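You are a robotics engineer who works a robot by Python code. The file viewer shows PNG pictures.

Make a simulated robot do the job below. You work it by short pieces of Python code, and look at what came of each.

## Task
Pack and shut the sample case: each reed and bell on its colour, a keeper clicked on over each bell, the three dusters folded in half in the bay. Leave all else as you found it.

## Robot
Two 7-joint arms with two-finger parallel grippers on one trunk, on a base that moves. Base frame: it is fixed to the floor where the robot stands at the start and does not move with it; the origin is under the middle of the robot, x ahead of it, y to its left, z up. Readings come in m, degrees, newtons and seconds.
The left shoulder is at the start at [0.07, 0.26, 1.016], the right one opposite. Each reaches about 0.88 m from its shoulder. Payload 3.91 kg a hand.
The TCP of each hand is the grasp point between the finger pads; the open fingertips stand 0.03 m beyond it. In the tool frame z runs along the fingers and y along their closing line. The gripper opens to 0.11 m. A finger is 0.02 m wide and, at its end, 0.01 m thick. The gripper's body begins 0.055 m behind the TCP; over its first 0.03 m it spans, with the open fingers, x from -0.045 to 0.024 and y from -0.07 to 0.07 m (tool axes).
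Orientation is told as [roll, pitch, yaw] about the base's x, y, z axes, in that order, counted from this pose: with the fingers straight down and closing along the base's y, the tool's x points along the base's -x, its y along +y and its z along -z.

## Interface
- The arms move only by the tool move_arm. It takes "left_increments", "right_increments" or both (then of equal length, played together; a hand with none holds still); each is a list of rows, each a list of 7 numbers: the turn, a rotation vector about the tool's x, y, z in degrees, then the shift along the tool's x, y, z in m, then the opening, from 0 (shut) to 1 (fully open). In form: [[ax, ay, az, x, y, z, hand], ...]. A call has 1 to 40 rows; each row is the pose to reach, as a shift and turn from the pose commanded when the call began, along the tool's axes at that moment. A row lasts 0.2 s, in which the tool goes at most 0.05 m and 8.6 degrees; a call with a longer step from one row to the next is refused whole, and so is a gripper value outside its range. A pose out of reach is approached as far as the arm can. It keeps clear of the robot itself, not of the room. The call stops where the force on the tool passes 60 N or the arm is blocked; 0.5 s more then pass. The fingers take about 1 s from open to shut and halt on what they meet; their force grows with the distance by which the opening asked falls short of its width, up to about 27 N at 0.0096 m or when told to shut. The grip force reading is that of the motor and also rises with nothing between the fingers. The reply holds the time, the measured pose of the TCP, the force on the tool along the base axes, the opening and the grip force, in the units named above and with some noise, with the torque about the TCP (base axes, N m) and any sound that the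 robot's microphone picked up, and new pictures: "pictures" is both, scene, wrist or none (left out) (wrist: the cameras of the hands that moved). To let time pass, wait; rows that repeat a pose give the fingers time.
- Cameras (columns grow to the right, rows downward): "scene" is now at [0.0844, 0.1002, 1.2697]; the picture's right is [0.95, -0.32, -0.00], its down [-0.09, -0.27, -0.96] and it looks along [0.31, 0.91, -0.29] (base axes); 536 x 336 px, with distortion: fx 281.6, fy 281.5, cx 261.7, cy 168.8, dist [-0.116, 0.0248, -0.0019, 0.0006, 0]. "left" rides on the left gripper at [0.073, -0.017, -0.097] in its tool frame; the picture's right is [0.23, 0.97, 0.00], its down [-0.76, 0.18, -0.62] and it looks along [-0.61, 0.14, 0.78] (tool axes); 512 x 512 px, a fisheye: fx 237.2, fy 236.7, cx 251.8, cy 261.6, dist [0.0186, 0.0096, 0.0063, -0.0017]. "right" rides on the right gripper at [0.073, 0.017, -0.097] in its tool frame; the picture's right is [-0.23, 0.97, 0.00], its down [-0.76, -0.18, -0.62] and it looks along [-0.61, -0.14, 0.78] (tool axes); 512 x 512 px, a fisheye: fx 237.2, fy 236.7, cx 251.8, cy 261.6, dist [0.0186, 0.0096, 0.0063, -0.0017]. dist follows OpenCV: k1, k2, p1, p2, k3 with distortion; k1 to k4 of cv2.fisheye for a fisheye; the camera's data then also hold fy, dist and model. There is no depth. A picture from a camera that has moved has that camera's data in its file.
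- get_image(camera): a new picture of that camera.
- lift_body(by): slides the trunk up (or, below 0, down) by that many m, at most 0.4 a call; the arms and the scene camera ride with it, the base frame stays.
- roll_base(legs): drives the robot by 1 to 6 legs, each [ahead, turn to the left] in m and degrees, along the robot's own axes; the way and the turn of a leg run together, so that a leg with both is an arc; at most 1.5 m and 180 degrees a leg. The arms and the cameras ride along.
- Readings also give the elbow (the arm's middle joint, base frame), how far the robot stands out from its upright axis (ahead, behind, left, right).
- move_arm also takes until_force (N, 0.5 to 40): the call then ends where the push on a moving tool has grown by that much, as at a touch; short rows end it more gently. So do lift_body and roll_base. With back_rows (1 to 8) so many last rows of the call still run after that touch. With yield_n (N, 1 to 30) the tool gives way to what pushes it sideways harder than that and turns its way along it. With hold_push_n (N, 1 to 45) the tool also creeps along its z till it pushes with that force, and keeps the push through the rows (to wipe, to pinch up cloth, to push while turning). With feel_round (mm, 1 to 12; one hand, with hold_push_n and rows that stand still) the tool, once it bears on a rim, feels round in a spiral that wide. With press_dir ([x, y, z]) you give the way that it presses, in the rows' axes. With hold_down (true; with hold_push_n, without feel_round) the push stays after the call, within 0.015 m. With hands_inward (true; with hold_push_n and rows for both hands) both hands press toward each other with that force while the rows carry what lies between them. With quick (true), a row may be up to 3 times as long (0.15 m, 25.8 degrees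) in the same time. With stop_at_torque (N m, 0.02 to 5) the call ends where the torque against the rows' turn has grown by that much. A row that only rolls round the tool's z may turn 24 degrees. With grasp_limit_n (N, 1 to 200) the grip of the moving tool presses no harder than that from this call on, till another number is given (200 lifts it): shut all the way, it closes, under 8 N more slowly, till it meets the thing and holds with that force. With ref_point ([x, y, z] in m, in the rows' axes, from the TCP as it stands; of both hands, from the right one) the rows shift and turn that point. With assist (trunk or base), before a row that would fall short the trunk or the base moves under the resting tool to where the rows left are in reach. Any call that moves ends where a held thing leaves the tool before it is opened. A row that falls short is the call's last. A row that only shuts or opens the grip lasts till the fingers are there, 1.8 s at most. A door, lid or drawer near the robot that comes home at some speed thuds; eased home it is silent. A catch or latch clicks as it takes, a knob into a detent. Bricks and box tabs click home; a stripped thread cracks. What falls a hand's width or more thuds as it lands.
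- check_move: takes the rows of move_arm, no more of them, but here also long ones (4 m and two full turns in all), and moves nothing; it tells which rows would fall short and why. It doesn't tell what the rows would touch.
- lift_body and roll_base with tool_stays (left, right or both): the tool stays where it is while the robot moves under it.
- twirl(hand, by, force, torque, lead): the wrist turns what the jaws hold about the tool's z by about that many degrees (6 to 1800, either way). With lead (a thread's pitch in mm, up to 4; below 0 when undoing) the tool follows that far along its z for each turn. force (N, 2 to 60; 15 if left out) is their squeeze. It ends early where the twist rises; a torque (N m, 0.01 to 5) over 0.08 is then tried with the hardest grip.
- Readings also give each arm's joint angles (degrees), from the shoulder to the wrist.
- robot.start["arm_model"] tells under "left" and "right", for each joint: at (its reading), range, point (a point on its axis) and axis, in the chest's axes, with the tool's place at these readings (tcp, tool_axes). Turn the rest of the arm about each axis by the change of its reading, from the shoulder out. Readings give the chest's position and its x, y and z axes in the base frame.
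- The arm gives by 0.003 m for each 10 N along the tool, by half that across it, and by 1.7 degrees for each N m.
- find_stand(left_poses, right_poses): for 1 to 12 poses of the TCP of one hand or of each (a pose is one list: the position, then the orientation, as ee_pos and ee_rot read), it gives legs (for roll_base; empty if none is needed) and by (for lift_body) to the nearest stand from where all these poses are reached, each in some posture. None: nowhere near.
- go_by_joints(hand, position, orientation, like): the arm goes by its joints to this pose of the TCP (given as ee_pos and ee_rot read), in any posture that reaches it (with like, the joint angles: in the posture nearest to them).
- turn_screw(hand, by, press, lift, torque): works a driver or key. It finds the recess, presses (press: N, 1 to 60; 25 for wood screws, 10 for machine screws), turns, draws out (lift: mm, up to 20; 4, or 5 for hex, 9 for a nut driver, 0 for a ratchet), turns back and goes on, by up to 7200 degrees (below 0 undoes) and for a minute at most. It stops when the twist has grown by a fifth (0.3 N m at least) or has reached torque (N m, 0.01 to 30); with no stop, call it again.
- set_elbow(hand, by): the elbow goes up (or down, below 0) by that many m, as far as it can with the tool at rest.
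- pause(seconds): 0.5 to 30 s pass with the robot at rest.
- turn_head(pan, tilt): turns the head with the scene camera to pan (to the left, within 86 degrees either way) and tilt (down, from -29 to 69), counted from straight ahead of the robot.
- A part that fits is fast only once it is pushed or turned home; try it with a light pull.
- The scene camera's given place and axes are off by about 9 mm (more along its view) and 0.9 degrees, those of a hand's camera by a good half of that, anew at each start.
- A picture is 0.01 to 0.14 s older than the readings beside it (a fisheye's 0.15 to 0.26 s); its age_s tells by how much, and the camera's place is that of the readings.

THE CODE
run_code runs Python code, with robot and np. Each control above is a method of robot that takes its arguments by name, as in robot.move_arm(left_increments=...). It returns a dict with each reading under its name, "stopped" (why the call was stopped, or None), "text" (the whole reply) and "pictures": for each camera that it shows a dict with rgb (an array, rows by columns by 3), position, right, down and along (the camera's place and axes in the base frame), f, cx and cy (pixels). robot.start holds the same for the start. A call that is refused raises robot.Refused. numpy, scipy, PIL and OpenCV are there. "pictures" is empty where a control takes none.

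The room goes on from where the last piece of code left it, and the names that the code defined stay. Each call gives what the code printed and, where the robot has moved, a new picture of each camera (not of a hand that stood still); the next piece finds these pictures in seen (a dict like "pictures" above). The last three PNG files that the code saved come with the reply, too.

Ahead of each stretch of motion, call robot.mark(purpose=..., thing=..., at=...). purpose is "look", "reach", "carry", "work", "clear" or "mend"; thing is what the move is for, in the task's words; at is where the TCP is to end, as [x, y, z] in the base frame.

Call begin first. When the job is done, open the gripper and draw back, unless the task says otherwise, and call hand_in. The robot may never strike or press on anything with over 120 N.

Request:
begin()

```text
The code runs in /workdir/runs/start0.
t: 0.0
left_ee_pos: [0.4121, 0.4806, 1.0998]
left_ee_rot: [0.0, 0.0, -0.1]
left_contact_force: [0.0, 0.0, 0.0]
left_wrist_torque: [0.0, 0.0, 0.0]
left_width: 0.11
left_finger_force: 0.0
left_joint angles: [-10.9, 146.7, 15.6, 92.2, -83.2, 54.9, 109.8]
left_elbow: [0.16, 0.461, 1.325]
right_ee_pos: [0.4571, 0.0032, 1.0862]
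right_ee_rot: [0.0, 0.0, 0.0]
right_contact_force: [0.0, 0.0, 0.0]
right_wrist_torque: [0.0, 0.0, 0.0]
right_width: 0.11
right_finger_force: 0.1
right_joint angles: [158.4, -8.3, -136.5, 88.2, -25.2, 68.5, -160.3]
right_elbow: [0.228, -0.184, 1.353]
trunk travel left (down, up): [-0.526, 0.414]
robot x, y, heading: [-0.0008, -0.0015, -0.4]
stands out: [0.51, 0.28, 0.55, 0.32]
chest position: [0.0001, 0.0002, 1.0159]
chest axes: [[1.0, 0.0, -0.0001], [0.0, 1.0, -0.0002], [0.0001, 0.0002, 1.0]]
head pan, tilt: [71.1, 16.7]
at 0 s; pictures: scene, right, left
```

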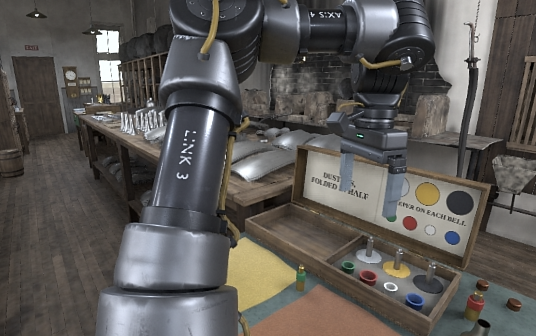

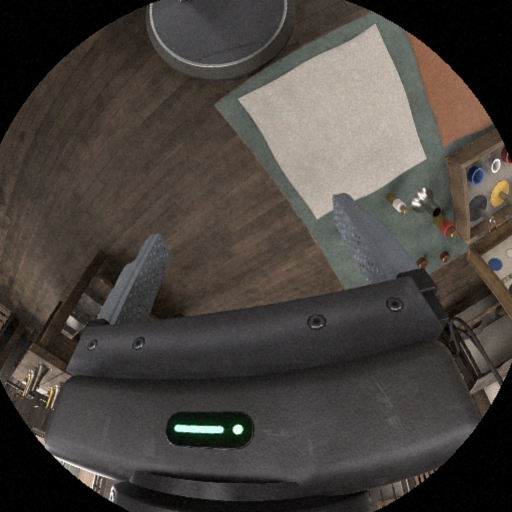

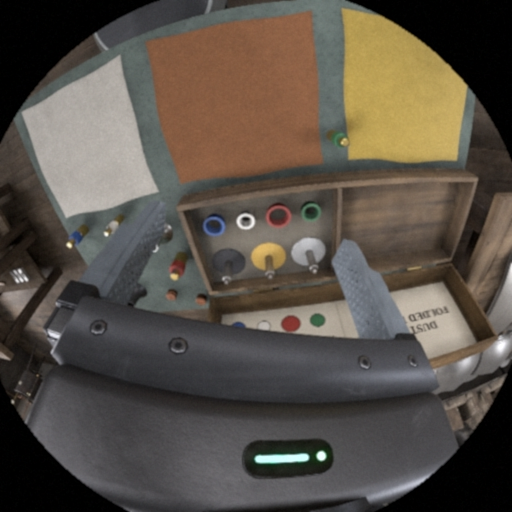

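```python
import cv2, json
from PIL import Image
print(robot.start.keys())
for k,v in robot.start.items():
    if k not in('pictures','text'): print(k,v)
for k,p in robot.start['pictures'].items():
    print(k,{a:b for a,b in p.items() if a!='rgb'})
def save(p,name,scale=2,crop=None):
    im=p['rgb'] if isinstance(p,dict) else p
    if crop is not None:
        x0,y0,x1,y1=crop; im=im[y0:y1,x0:x1]
    im=cv2.resize(np.ascontiguousarray(im),None,fx=scale,fy=scale,interpolation=cv2.INTER_CUBIC)
    Image.fromarray(im).save(name)
P0=robot.start['pictures']
save(P0['scene'],'a.png',4,(230,130,536,336))
save(P0['left'],'b.png',2.5,(0,0,512,400))
save(P0['right'],'c.png',3,(200,0,512,340))
```

```text
dict_keys(['stopped', 'text', 't', 'left_ee_pos', 'left_ee_rot', 'left_contact_force', 'left_wrist_torque', 'left_width', 'left_finger_force', 'left_joint angles', 'left_elbow', 'right_ee_pos', 'right_ee_rot', 'right_contact_force', 'right_wrist_torque', 'right_width', 'right_finger_force', 'right_joint angles', 'right_elbow', 'trunk travel left (down, up)', 'robot x, y, heading', 'stands out', 'chest position', 'chest axes', 'head pan, tilt', 'pictures', 'arm_model'])
stopped None
t 0.0
left_ee_pos [0.4121, 0.4806, 1.0998]
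left_ee_rot [0.0, 0.0, -0.1]
left_contact_force [0.0, 0.0, 0.0]
left_wrist_torque [0.0, 0.0, 0.0]
left_width 0.11
left_finger_force 0.0
left_joint angles [-10.9, 146.7, 15.6, 92.2, -83.2, 54.9, 109.8]
left_elbow [0.16, 0.461, 1.325]
right_ee_pos [0.4571, 0.0032, 1.0862]
right_ee_rot [0.0, 0.0, 0.0]
right_contact_force [0.0, 0.0, 0.0]
right_wrist_torque [0.0, 0.0, 0.0]
right_width 0.11
right_finger_force 0.1
right_joint angles [158.4, -8.3, -136.5, 88.2, -25.2, 68.5, -160.3]
right_elbow [0.228, -0.184, 1.353]
trunk travel left (down, up) [-0.526, 0.414]
robot x, y, heading [-0.0008, -0.0015, -0.4]
stands out [0.51, 0.28, 0.55, 0.32]
chest position [0.0001, 0.0002, 1.0159]
chest axes [[1.0, 0.0, -0.0001], [0.0, 1.0, -0.0002], [0.0001, 0.0002, 1.0]]
head pan, tilt [71.1, 16.7]
arm_model {'left': {'at': [-10.92, 146.65, 15.65, 92.23, -83.17, 54.9, 109.84], 'range': [[-66.0, 170.0], [-23.0, 147.0], [-147.0, 147.0], [2.0, 144.0], [-84.0, 84.0], [-115.0, 115.0], [-172.0, 172.0]], 'point': [[0.0699, 0.1876, 0.0001], [0.0699, 0.2599, 0.0001], [0.0878, 0.3223, 0.0933], [0.1599, 0.4609, 0.3094], [0.3903, 0.4204, 0.3189], [0.4119, 0.4801, 0.2743], [0.4119, 0.4801, 0.2193]], 'axis': [[0.0, -1.0, -0.0002], [0.9819, 0.0, -0.1892], [-0.1581, -0.5495, -0.8204], [0.1646, 0.8045, -0.5706], [-0.1959, -0.5403, -0.8183], [-0.9402, 0.3405, 0.0003], [0.0002, -0.0004, 1.0]], 'slides': [False, False, False, False, False, False, False], 'tcp': [0.4119, 0.4802, 0.0843], 'tool_axes': [[-1.0, 0.0011, 0.0002], [0.0011, 1.0, 0.0004], [-0.0002, 0.0004, -1.0]]}, 'right': {'at': [158.36, -8.3, -136.49, 88.23, -25.24, 68.49, -160.27], 'range': [[-66.0, 170.0], [-23.0, 147.0], [-147.0, 147.0], [2.0, 144.0], [-84.0, 84.0], [-115.0, 115.0], [-172.0, 172.0]], 'point': [[0.0699, -0.188, 0.0], [0.0699, -0.2604,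 0.0], [0.1113, -0.244, 0.1044], [0.2277, -0.1847, 0.3369], [0.3889, -0.0218, 0.2889], [0.4568, 0.0026, 0.2605], [0.4568, 0.0026, 0.2055]], 'axis': [[0.0, -1.0, -0.0002], [0.9295, 0.0001, -0.3687], [0.3649, 0.1442, 0.9198], [-0.6786, 0.7176, 0.1567], [0.345, 0.1231, 0.9305], [-0.3373, 0.9414, 0.0005], [0.0002, 0.0006, -1.0]], 'slides': [False, False, False, False, False, False, False], 'tcp': [0.4568, 0.0027, 0.0705], 'tool_axes': [[-1.0, 0.0002, -0.0002], [0.0002, 1.0, 0.0006], [0.0002, 0.0006, -1.0]]}}
scene {'position': array([0.0844, 0.1002, 1.2697]), 'right': array([ 9.459e-01, -3.245e-01, -1.000e-04]), 'down': array([-0.0933, -0.2719, -0.9578]), 'along': array([ 0.3108,  0.906 , -0.2875]), 'f': 281.6, 'cx': 261.7, 'cy': 168.8, 'fy': 281.5, 'dist': array([-0.116 ,  0.0248, -0.0019,  0.0006,  0.    ]), 'model': 'radial', 'age_s': 0.029}
right {'position': array([0.3847, 0.0206, 1.1839]), 'right': array([2.281e-01, 9.736e-01, 9.000e-04]), 'down': array([ 0.7612, -0.179 ,  0.6233]), 'along': array([ 0.6071, -0.1415, -0.7819]), 'f': 237.2, 'cx': 251.8, 'cy': 261.6, 'fy': 236.7, 'dist': array([ 0.0186,  0.0096,  0.0063, -0.0017]), 'model': 'fisheye', 'age_s': 0.188}
left {'position': array([0.3386, 0.4637, 1.1973]), 'right': array([-2.254e-01,  9.743e-01,  2.000e-04]), 'down': array([0.7619, 0.1761, 0.6234]), 'along': array([ 0.6073,  0.1407, -0.7819]), 'f': 237.2, 'cx': 251.8, 'cy': 261.6, 'fy': 236.7, 'dist': array([ 0.0186,  0.0096,  0.0063, -0.0017]), 'model': 'fisheye', 'age_s': 0.236}
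at 0 s; pictures: a.png, b.png, c.png
```

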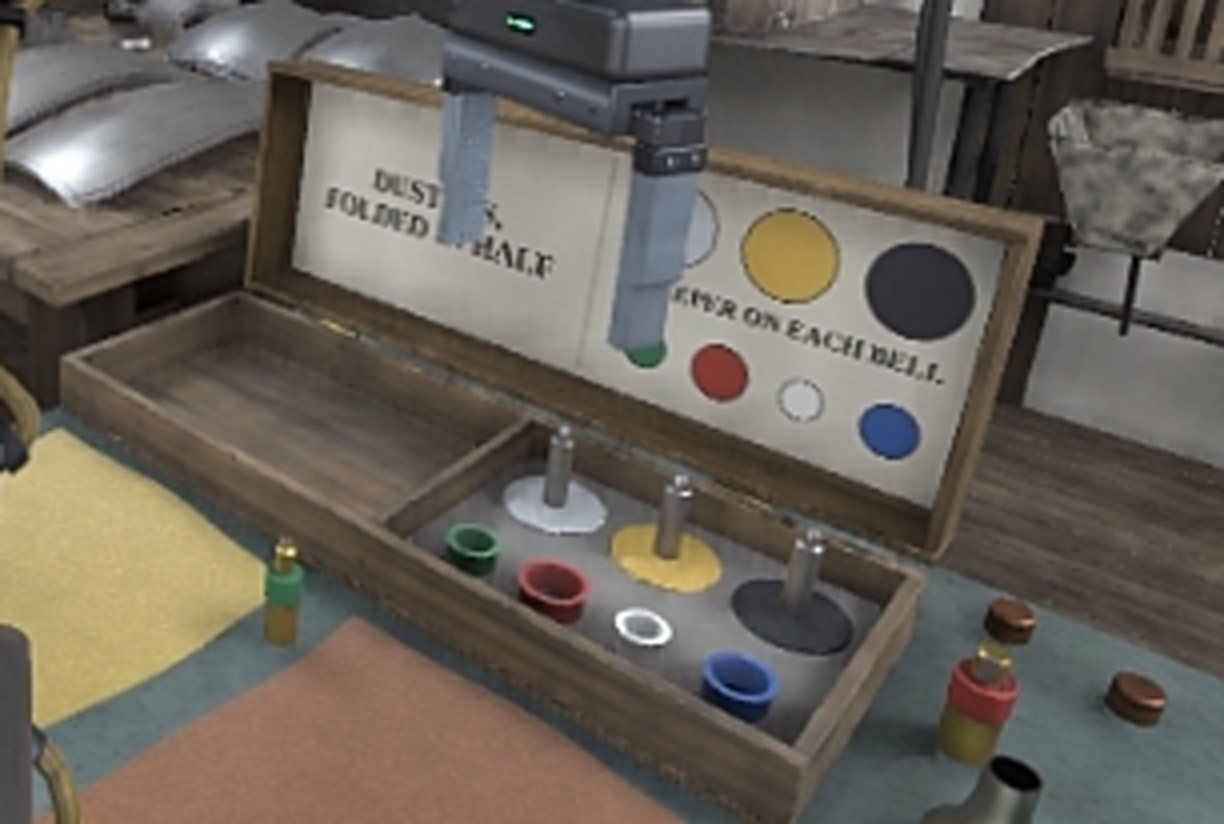

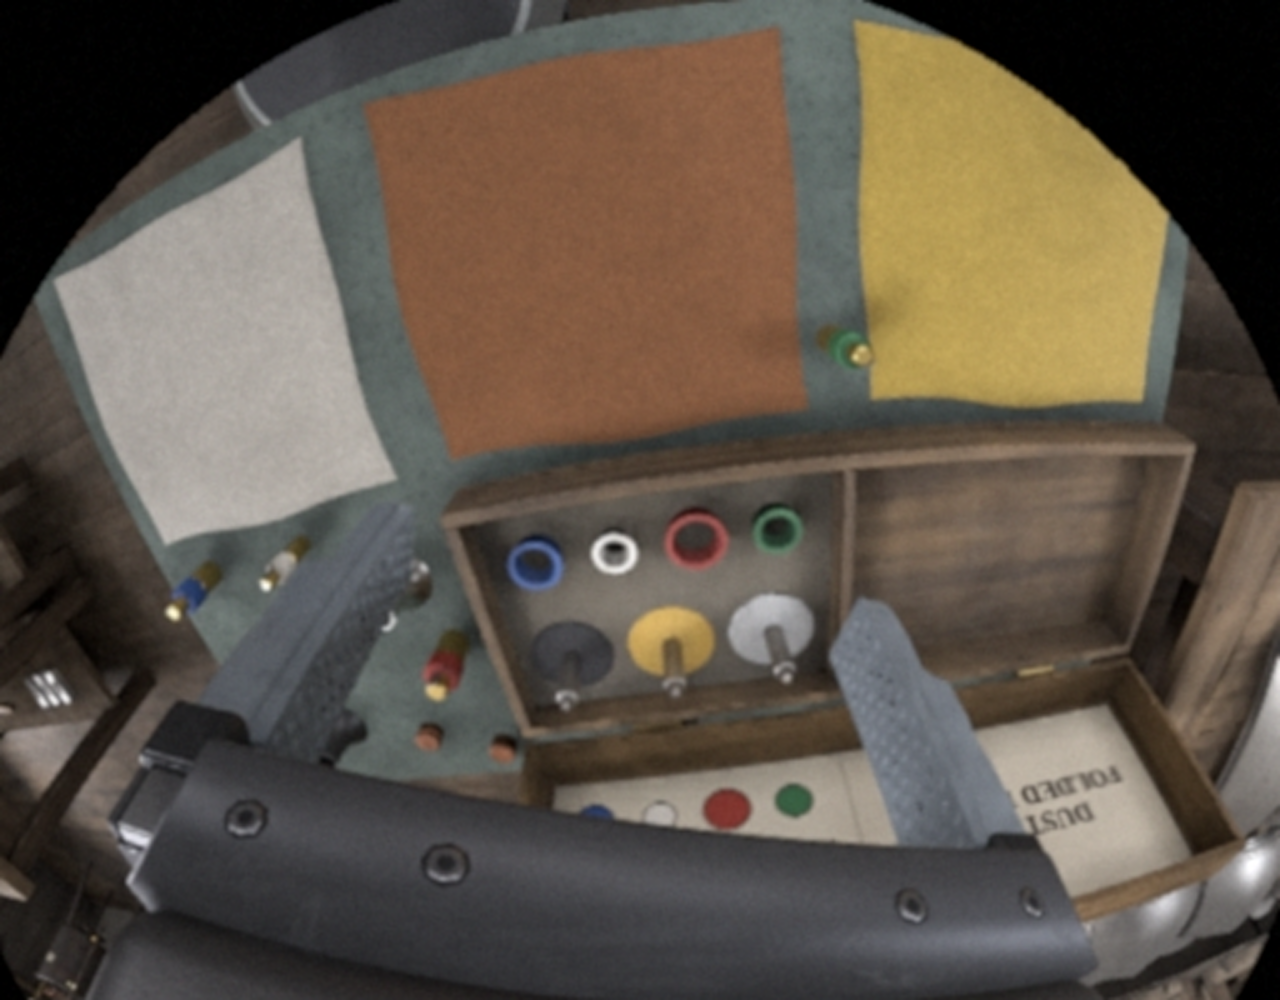

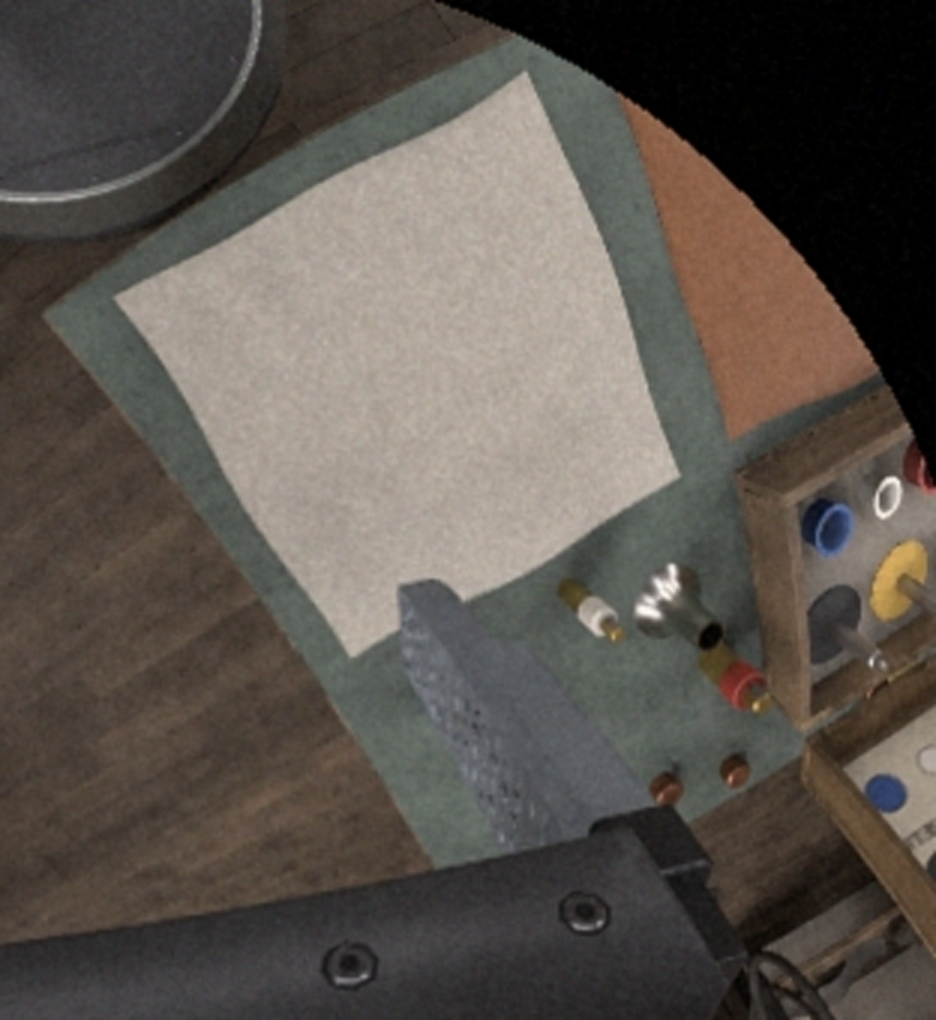

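```python
from scipy.spatial.transform import Rotation as Rot
from scipy.optimize import least_squares
import pickle
def rays(p,uv):
    uv=np.asarray(uv,float).reshape(-1,1,2)
    K=np.array([[p['f'],0,p['cx']],[0,p['fy'],p['cy']],[0,0,1]])
    if p['model']=='fisheye':
        x=(uv[:,0,0]-p['cx'])/p['f']; y=(uv[:,0,1]-p['cy'])/p['fy']
        td=np.hypot(x,y); th=td.copy(); k=p['dist']
        for _ in range(30):
            f=th*(1+k[0]*th**2+k[1]*th**4+k[2]*th**6+k[3]*th**8)-td
            d=1+3*k[0]*th**2+5*k[1]*th**4+7*k[2]*th**6+9*k[3]*th**8
            th-=f/d
        s=np.sin(th)/np.maximum(td,1e-9)
        d=np.stack([x*s,y*s,np.cos(th)],1)
    else:
        n=cv2.undistortPointsIter(uv,K,np.array(p['dist']),None,None,(cv2.TERM_CRITERIA_COUNT|cv2.TERM_CRITERIA_EPS,100,1e-9))[:,0]
        d=np.c_[n,np.ones(len(n))]; d/=np.linalg.norm(d,axis=1)[:,None]
    R=np.stack([p['right'],p['down'],p['along']],1)
    return d@R.T
def proj(p,X):
    X=np.asarray(X,float).reshape(-1,3)
    R=np.stack([p['right'],p['down'],p['along']],1)
    c=(X-p['position'])@R
    if p['model']=='fisheye':
        r=np.hypot(c[:,0],c[:,1]); th=np.arctan2(r,c[:,2]); k=p['dist']
        td=th*(1+k[0]*th**2+k[1]*th**4+k[2]*th**6+k[3]*th**8)
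        s=td/np.maximum(r,1e-12)
        return np.stack([p['cx']+p['f']*c[:,0]*s,p['cy']+p['fy']*c[:,1]*s],1)
    x=c[:,0]/c[:,2]; y=c[:,1]/c[:,2]; k1,k2,p1,p2,k3=p['dist']; r2=x*x+y*y
    g=1+k1*r2+k2*r2**2+k3*r2**3
    xd=x*g+2*p1*x*y+p2*(r2+2*x*x); yd=y*g+p1*(r2+2*y*y)+2*p2*x*y
    return np.stack([p['cx']+p['f']*xd,p['cy']+p['fy']*yd],1)
def onz(p,uv,z):
    d=rays(p,uv); t=(z-p['position'][2])/d[:,2]
    return p['position']+d*t[:,None]
def tri(obs):
    A=np.zeros((3,3));b=np.zeros(3)
    for p,uv in obs:
        d=rays(p,uv)[0]; M=np.eye(3)-np.outer(d,d); A+=M; b+=M@p['position']
    X=np.linalg.solve(A,b)
    return X,[np.round(proj(p,X)[0]-uv,1) for p,uv in obs]
np.set_printoptions(precision=4,suppress=True,linewidth=160)
robot.mark(purpose='look',thing='sample case and parts on the table',at=[0.4121,0.4806,1.0998])
r=robot.turn_head(pan=35,tilt=48)
S1=r['pictures']['scene']
save(S1,'a.png',2.5)
print(r['text'])
```

```text
t: 1.4
left_ee_pos: [0.4122, 0.4806, 1.0998]
left_ee_rot: [0.0, 0.0, -0.1]
left_contact_force: [0.0, 0.0, 0.0]
left_wrist_torque: [0.0, -0.01, 0.0]
left_width: 0.11
left_finger_force: 0.1
left_joint angles: [-10.9, 146.7, 15.6, 92.2, -83.2, 54.9, 109.8]
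left_elbow: [0.16, 0.461, 1.325]
right_ee_pos: [0.4571, 0.0032, 1.0862]
right_ee_rot: [0.0, 0.0, 0.0]
right_contact_force: [0.1, 0.0, 0.1]
right_wrist_torque: [-0.01, 0.01, 0.0]
right_width: 0.11
right_finger_force: 0.0
right_joint angles: [158.4, -8.3, -136.5, 88.2, -25.2, 68.5, -160.3]
right_elbow: [0.228, -0.184, 1.353]
trunk travel left (down, up): [-0.526, 0.414]
robot x, y, heading: [-0.0008, -0.0015, -0.4]
stands out: [0.51, 0.28, 0.55, 0.32]
chest position: [0.0002, 0.0002, 1.0159]
chest axes: [[1.0, 0.0, -0.0001], [0.0, 1.0, -0.0002], [0.0001, 0.0002, 1.0]]
head pan, tilt: [35.0, 48.0]
at 1 s; pictures: scene, a.png
```

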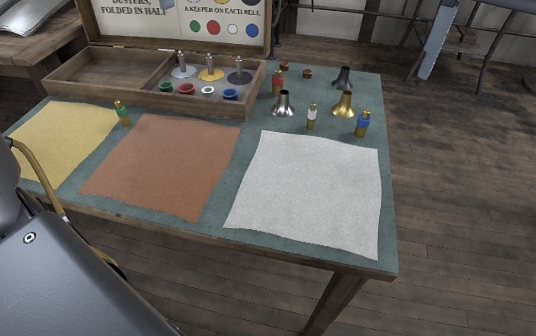

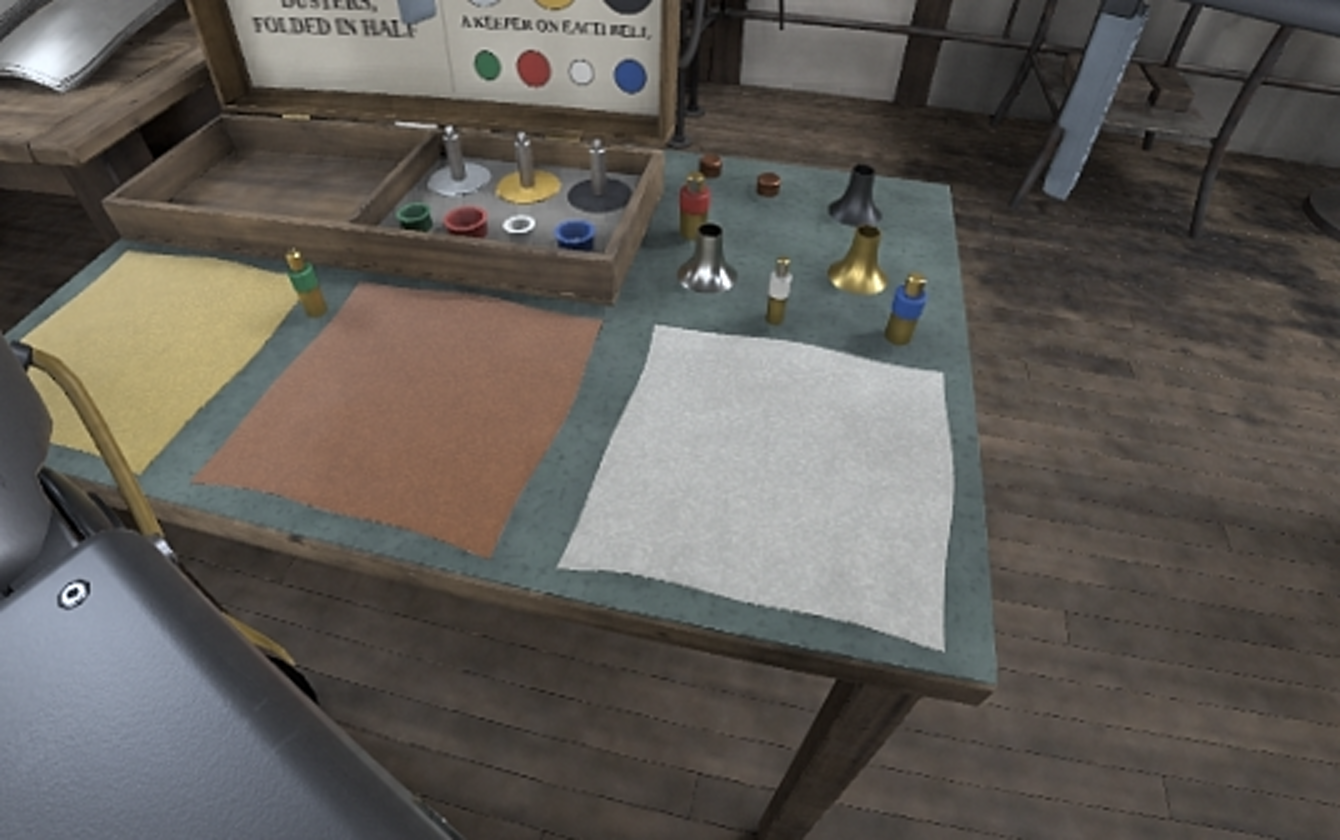

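```python
def grab(cam,n=4):
    ims=[]
    for i in range(n):
        r=robot.get_image(camera=cam); p=r['pictures'][cam]; ims.append(p['rgb'].astype(np.float32))
    p=dict(p); p['rgb']=np.clip(np.mean(ims,0)+.5,0,255).astype(np.uint8); return p
S1=grab('scene'); L0=grab('left'); R0=grab('right')
save(S1,'a.png',7,(230,40,400,160))
save(S1,'b.png',6,(30,20,280,140))
save(L0,'c.png',6,(50,180,250,330))
print({a:b for a,b in S1.items() if a!='rgb'})
```

```text
{'position': array([0.1217, 0.0505, 1.2157]), 'right': array([ 0.5742, -0.8187,  0.0001]), 'down': array([-0.6084, -0.4268, -0.6691]), 'along': array([ 0.5478,  0.3842, -0.7432]), 'f': 281.6, 'cx': 261.7, 'cy': 168.8, 'fy': 281.5, 'dist': array([-0.116 ,  0.0248, -0.0019,  0.0006,  0.    ]), 'model': 'radial', 'age_s': 0.043}
at 1 s; pictures: a.png, b.png, c.png
```

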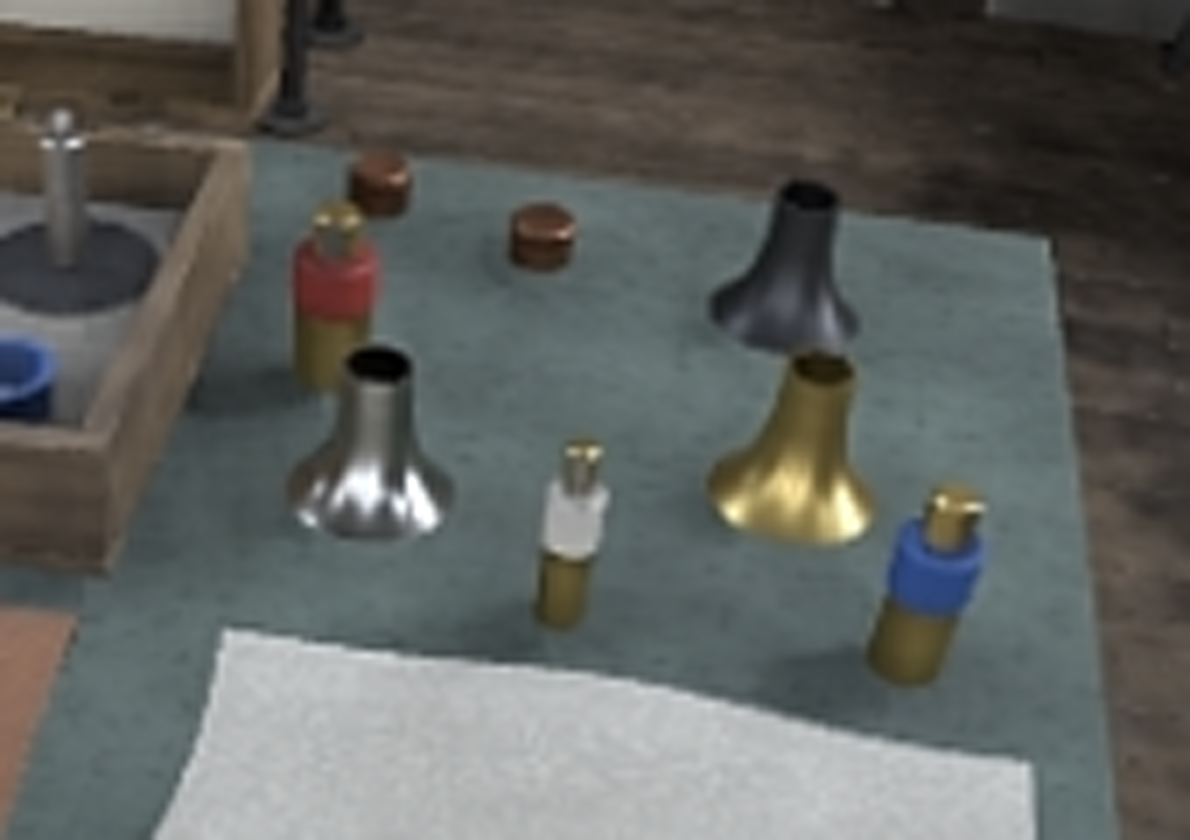

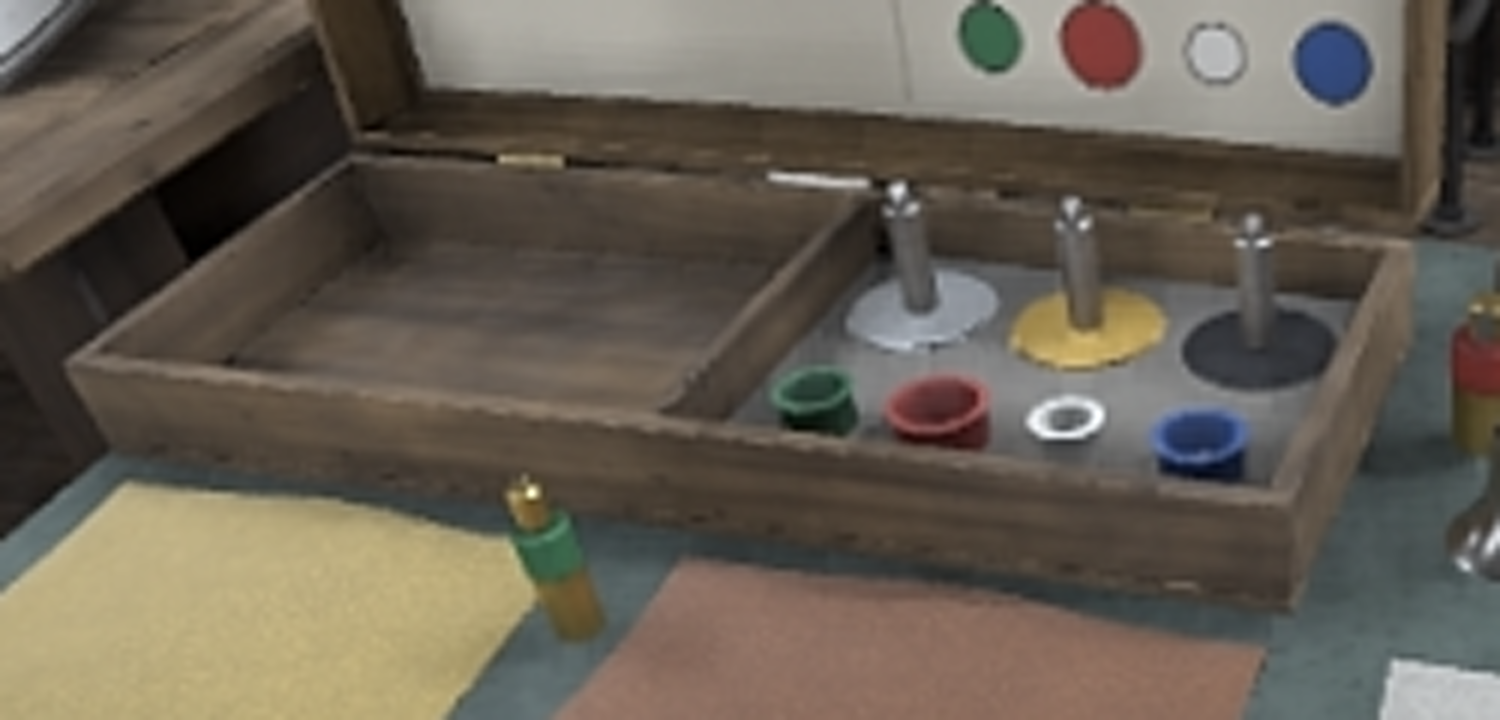

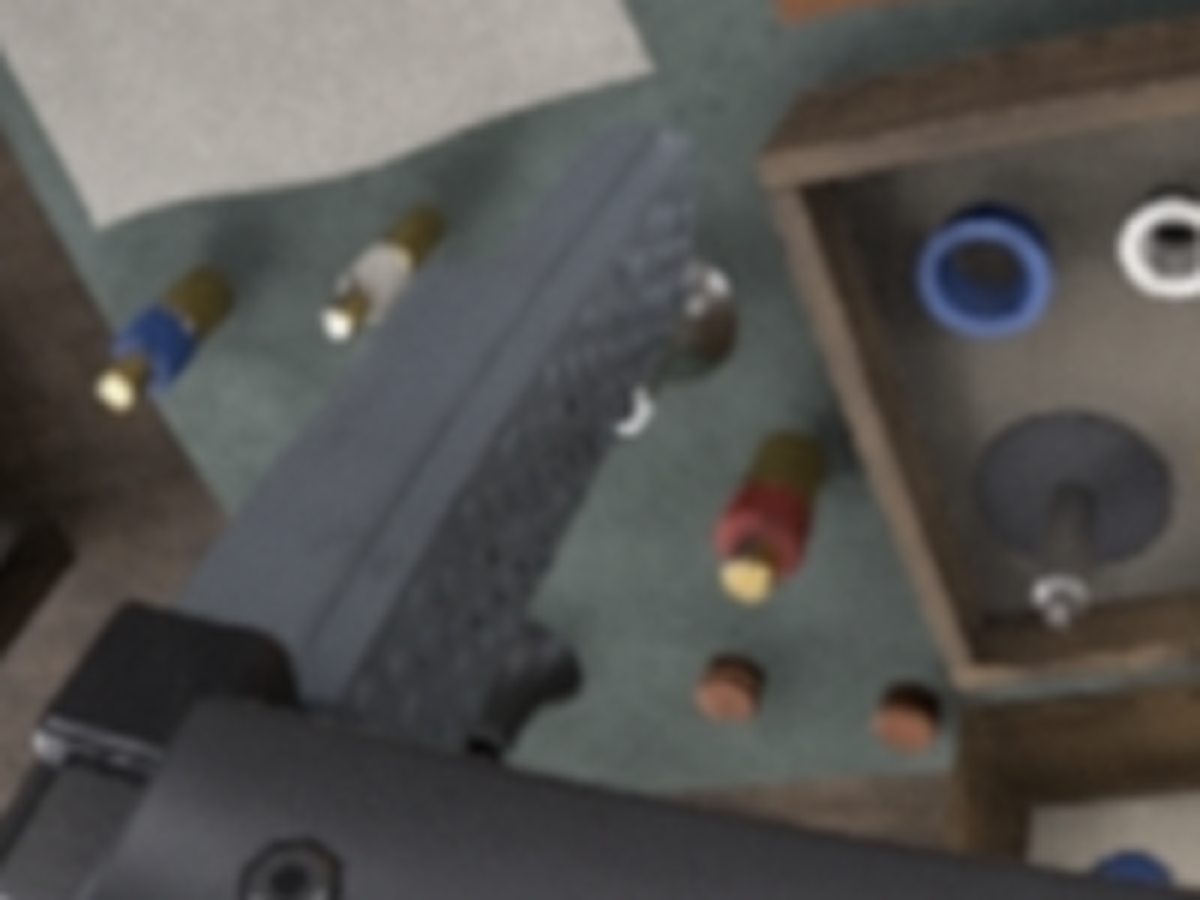

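```python
def px(u,v,s,x0=0,y0=0): return np.array([(u+.5)/s-.5+x0,(v+.5)/s-.5+y0])
sc=[(654,325),(943,373),(945,651),(557,567)]
lc=[(397,478),(165,545),(55,281),(301,139)]
rc=[(680,476),(351,657),(115,297),(527,72)]
for a,b,c in zip(sc,lc,rc):
    print(tri([(S1,px(*a,2.5)),(L0,px(*b,2.5)),(R0,px(*c,3,200,0))]), tri([(L0,px(*b,2.5)),(R0,px(*c,3,200,0))]))
def ortho(p,z,x0,x1,y0,y1,res=0.001,grid=0.05,name=None,yaw=0):
    # picture: up = +x, left = +y
    xs=np.arange(x1,x0,-res); ys=np.arange(y1,y0,-res)
    Y,X=np.meshgrid(ys,xs)
    W=np.stack([X.ravel(),Y.ravel(),np.full(X.size,z)],1)
    uv=proj(p,W).astype(np.float32)
    c=(W-p['position'])@p['along']; n=np.linalg.norm(W-p['position'],axis=1)
    uv[c/n<(0.2 if p['model']=='fisheye' else 0.55)]=-100
    im=cv2.remap(p['rgb'],uv[:,0].reshape(X.shape),uv[:,1].reshape(X.shape),cv2.INTER_CUBIC)
    if grid:
        ov=im.copy()
        for x in np.arange(np.ceil(x0/grid)*grid,x1,grid):
            r_=int(round((x1-x)/res)); cv2.line(ov,(0,r_),(im.shape[1],r_),(0,255,255),1); cv2.putText(im,'%.3f'%x,(2,r_-2),0,0.4,(255,255,0),1);cv2.putText(ov,'%.3f'%x,(2,r_-2),0,0.4,(255,255,0),1)
        for y in np.arange(np.ceil(y0/grid)*grid,y1,grid):
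            c_=int(round((y1-y)/res)); cv2.line(ov,(c_,0),(c_,im.shape[0]),(0,255,255),1); cv2.putText(im,'%.3f'%y,(c_+2,12),0,0.4,(255,255,0),1);cv2.putText(ov,'%.3f'%y,(c_+2,12),0,0.4,(255,255,0),1)
        im=cv2.addWeighted(im,0.75,ov,0.25,0)
    if name: Image.fromarray(im).save(name)
    return im
```

```text
(array([0.5216, 0.3294, 0.7998]), [array([0.9, 1.9]), array([-0.1, -0.8]), array([2.6, 1.7])]) (array([0.5226, 0.328 , 0.7945]), [array([ 0.1, -1.5]), array([0.4, 1.4])])
(array([0.6151, 0.0939, 0.8002]), [array([-0.3,  0.9]), array([-0.4, -1. ]), array([1.1, 2. ])]) (array([0.6155, 0.0933, 0.7978]), [array([ 0.1, -1.4]), array([0.5, 1.6])])
(array([0.3781, 0.0025, 0.7962]), [array([ 1.1, -0.4]), array([ 0.2, -1.2]), array([0.8, 0.6])]) (array([0.3787, 0.002 , 0.7971]), [array([-0.2, -0.8]), array([0.5, 1. ])])
(array([0.2846, 0.2389, 0.7981]), [array([3.3, 1.4]), array([ 0.9, -1.6]), array([3.2, 0.3])]) (array([0.2852, 0.2353, 0.7948]), [array([-0.1, -1. ]), array([0.3, 1.1])])
at 1 s; pictures: none, as the robot has not moved
```

```python
ortho(S1,0.797,-0.1,0.95,-0.1,1.15,name='a.png',grid=0.1)
ortho(L0,0.797,-0.1,0.95,-0.1,1.15,name='b.png',grid=0.1)
save(R0,'c.png',2)
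```

```text
at 1 s; pictures: a.png, b.png, c.png
```

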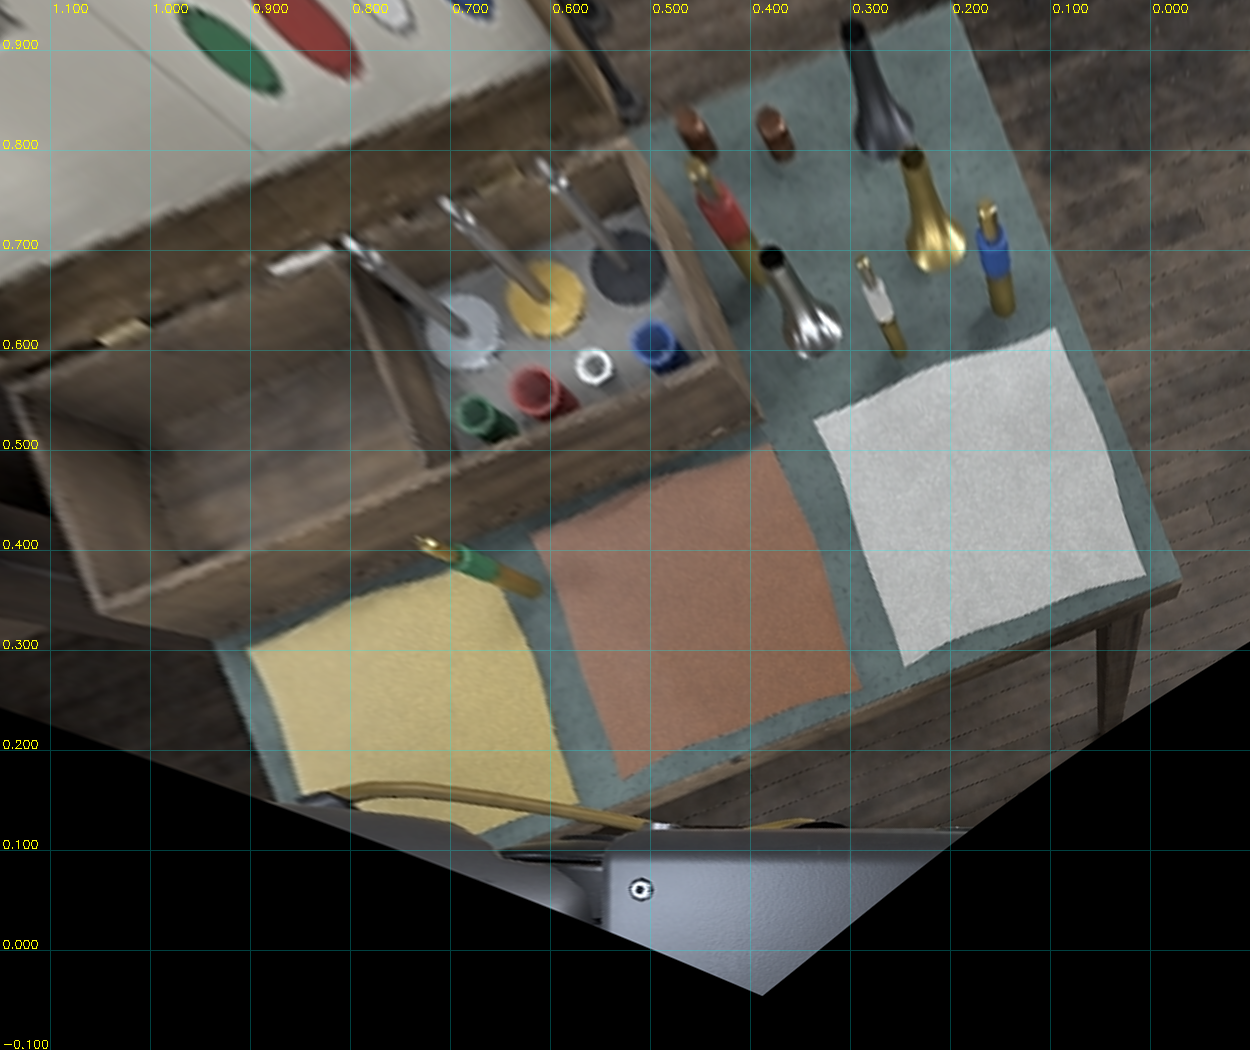

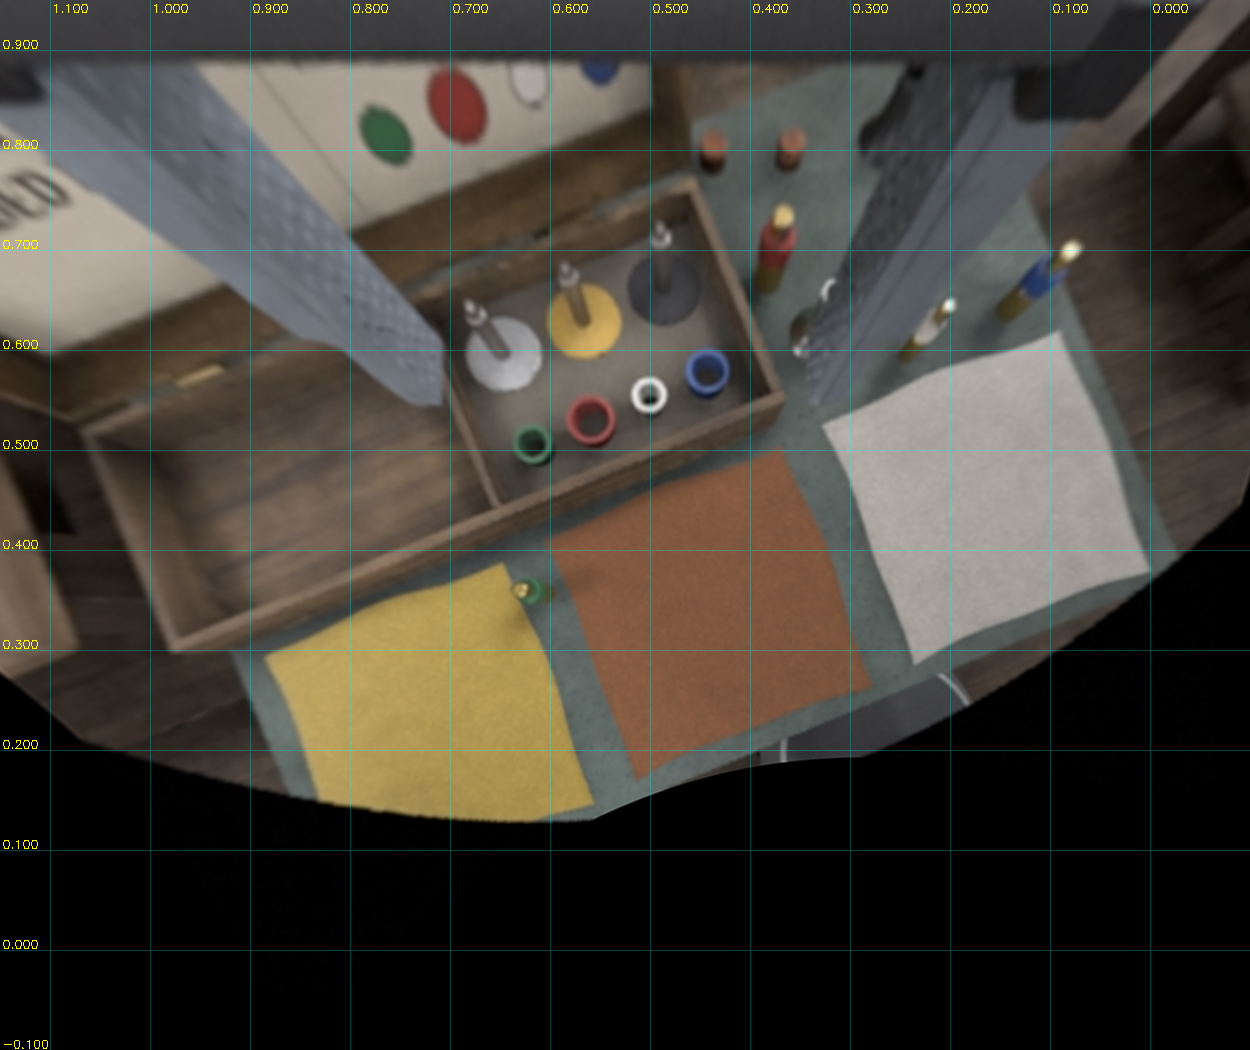

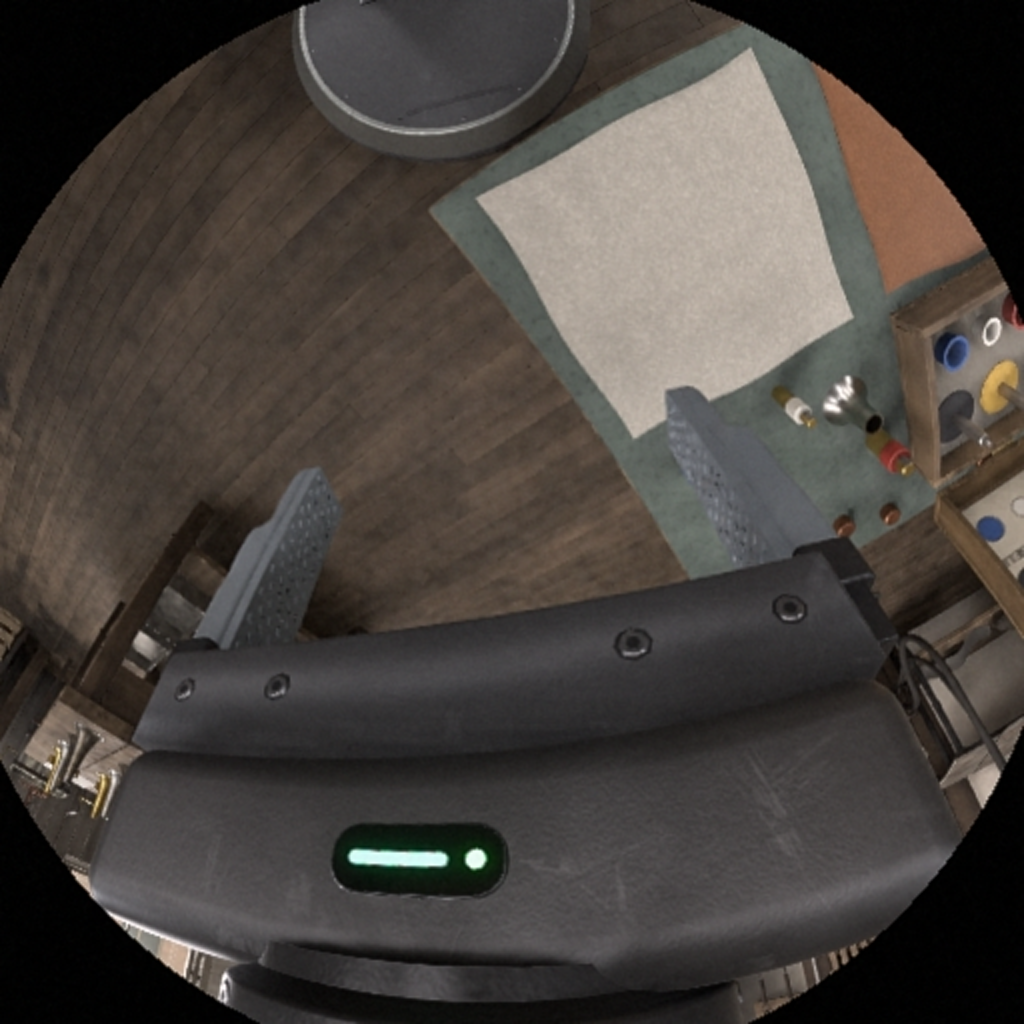

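```python
AM=robot.start['arm_model']
def fk(hand,q,full=False):
    m=AM[hand]; R=np.eye(3); t=np.zeros(3); pts=[]; axs=[]
    for i in range(7):
        a=np.array(m['axis'][i]); a=a/np.linalg.norm(a); p=np.array(m['point'][i])
        pts.append(R@p+t); axs.append(R@a)
        Ri=Rot.from_rotvec(a*np.radians(q[i]-m['at'][i])).as_matrix()
        t=R@(p-Ri@p)+t; R=R@Ri
    P=R@np.array(m['tcp'])+t; T=R@np.array(m['tool_axes']).T
    return (P,T,np.array(pts),np.array(axs)) if full else (P,T)
for h in('left','right'):
    P,T,pts,axs=fk(h,[0,0,0,0,0,0,0],True); print(h,P,'\n',T,'\n',pts,'\n',axs)
S0=P0['scene']
def tr(name,*obs):
    X,e=tri(obs); print(name,X,e); return X
sa=lambda u,v:(S0,px(u,v,4,230,130)); lb=lambda u,v:(L0,px(u,v,2.5)); sb=lambda u,v:(S1,px(u,v,6,30,20)); rc_=lambda u,v:(R0,px(u,v,3,200,0))
FR=tr('front right top',sa(810,768),lb(443,518),sb(1296,497),rc_(783,500))
FL=tr('front left top',sa(60,360),lb(1194,444),sb(66,364))
BR=tr('back right top',sa(925,572),lb(524,737),sb(1412,243),rc_(806,730))
BL=tr('back left top',sa(245,290),lb(1135,652),sb(352,152))
tr('lid top left',sa(270,62),lb(1243,843))
tr('post black',sa(815,532),lb(566,706),sb(1253,218),rc_(881,667))
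tr('post gold',sa(683,480),lb(675,692),sb(1072,203))
tr('post silver',sa(565,430),lb(785,678),sb(897,187))
tr('sock blue',sa(740,677),lb(536,565),sb(1200,430),rc_(828,528))
tr('sock white',sa(643,626),lb(614,553),sb(1066,418),rc_(888,497))
tr('sock red',sa(554,582),lb(696,540),sb(938,401))
tr('sock green',sa(472,541),lb(778,530),sb(812,387))
tr('green top',sa(286,545),lb(860,354),sb(524,488))
```

```text
left [ 0.0701  0.2603 -0.878 ] 
 [[-1.      0.0001  0.0003]
 [ 0.0001  1.      0.0003]
 [-0.0003  0.0003 -1.    ]] 
 [[ 0.0699  0.1876  0.0001]
 [ 0.0699  0.2599  0.0001]
 [ 0.0699  0.2599 -0.1135]
 [ 0.101   0.26   -0.3783]
 [ 0.07    0.2601 -0.6104]
 [ 0.07    0.2601 -0.688 ]
 [ 0.0701  0.2602 -0.743 ]] 
 [[ 0.     -1.     -0.0002]
 [ 1.     -0.      0.0002]
 [-0.0003 -0.0003  1.    ]
 [-0.0002 -1.     -0.0003]
 [ 1.     -0.0002  0.0003]
 [-0.0002 -1.     -0.0004]
 [-0.0003 -0.0003  1.    ]]
right [ 0.0699 -0.2602 -0.878 ] 
 [[-1.     -0.0001 -0.    ]
 [-0.0001  1.      0.0003]
 [ 0.      0.0003 -1.    ]] 
 [[ 0.0699 -0.188   0.    ]
 [ 0.0699 -0.2604 -0.    ]
 [ 0.0699 -0.2603 -0.1135]
 [ 0.1009 -0.2603 -0.3784]
 [ 0.0699 -0.2602 -0.6105]
 [ 0.0699 -0.2602 -0.688 ]
 [ 0.0699 -0.2602 -0.743 ]] 
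 [[ 0.     -1.     -0.0002]
 [-1.      0.     -0.0001]
 [ 0.      0.0002 -1.    ]
 [-0.     -1.     -0.0002]
 [-1.      0.      0.    ]
 [ 0.     -1.     -0.0003]
 [-0.      0.0003 -1.    ]]
front right top [0.5254 0.3752 0.8459] [array([-2. , -4.4]), array([-2.1, -0.5]), array([0.7, 4.6]), array([1.2, 2.4])]
front left top [0.3034 0.9048 0.8519] [array([ 0.6, -1.7]), array([-0.1, -0.2]), array([0.3, 2.1])]
back right top [0.7128 0.4542 0.8498] [array([-2. , -2.7]), array([-1.4, -1.6]), array([0.1, 2.6]), array([0.3, 2.9])]
back left top [0.4934 0.9738 0.8607] [array([-1.2, -1.9]), array([-3.2,  0.2]), array([-0.3,  0.9])]
lid top left [0.5133 0.9724 1.0668] [array([-0.3, -0. ]), array([-0.5,  0.3])]
post black [0.6404 0.4824 0.8805] [array([-2. , -2.6]), array([-1.4, -1.1]), array([1.2, 3.7]), array([1.6, 2.7])]
post gold [0.6103 0.5576 0.882 ] [array([-1.3, -3.2]), array([-1.1,  0.1]), array([1.2, 2.7])]
post silver [0.576  0.6299 0.8858] [array([-0.7, -2.7]), array([-0.7, -0.3]), array([1.1, 2.2])]
sock blue [0.5538 0.4433 0.8342] [array([-1.2, -2.8]), array([-1.1, -1.4]), array([1.6, 4.6]), array([3., 3.])]
sock white [0.5309 0.4952 0.8369] [array([-1.1, -2.5]), array([-0.9, -1.5]), array([1.3, 3.3]), array([1.7, 2.3])]
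sock red [0.5093 0.5475 0.8398] [array([-0.6, -3.3]), array([-0.8, -0.1]), array([1. , 2.7])]
sock green [0.4868 0.5998 0.8406] [array([-0.2, -3.1]), array([-0.6, -0.4]), array([1. , 2.6])]
green top [0.3547 0.5991 0.8689] [array([ 0.5, -2.4]), array([ 0.6, -1.1]), array([1.2, 2.2])]
at 1 s; pictures: none, as the robot has not moved
```

```python
save(R0,'a.png',6,(130,0,330,110))
ortho(S0,0.8,-0.6,1.0,0.2,2.0,res=0.0015,name='b.png',grid=0.1)
save(S0,'c.png',2.5)
```

```text
at 1 s; pictures: a.png, b.png, c.png
```

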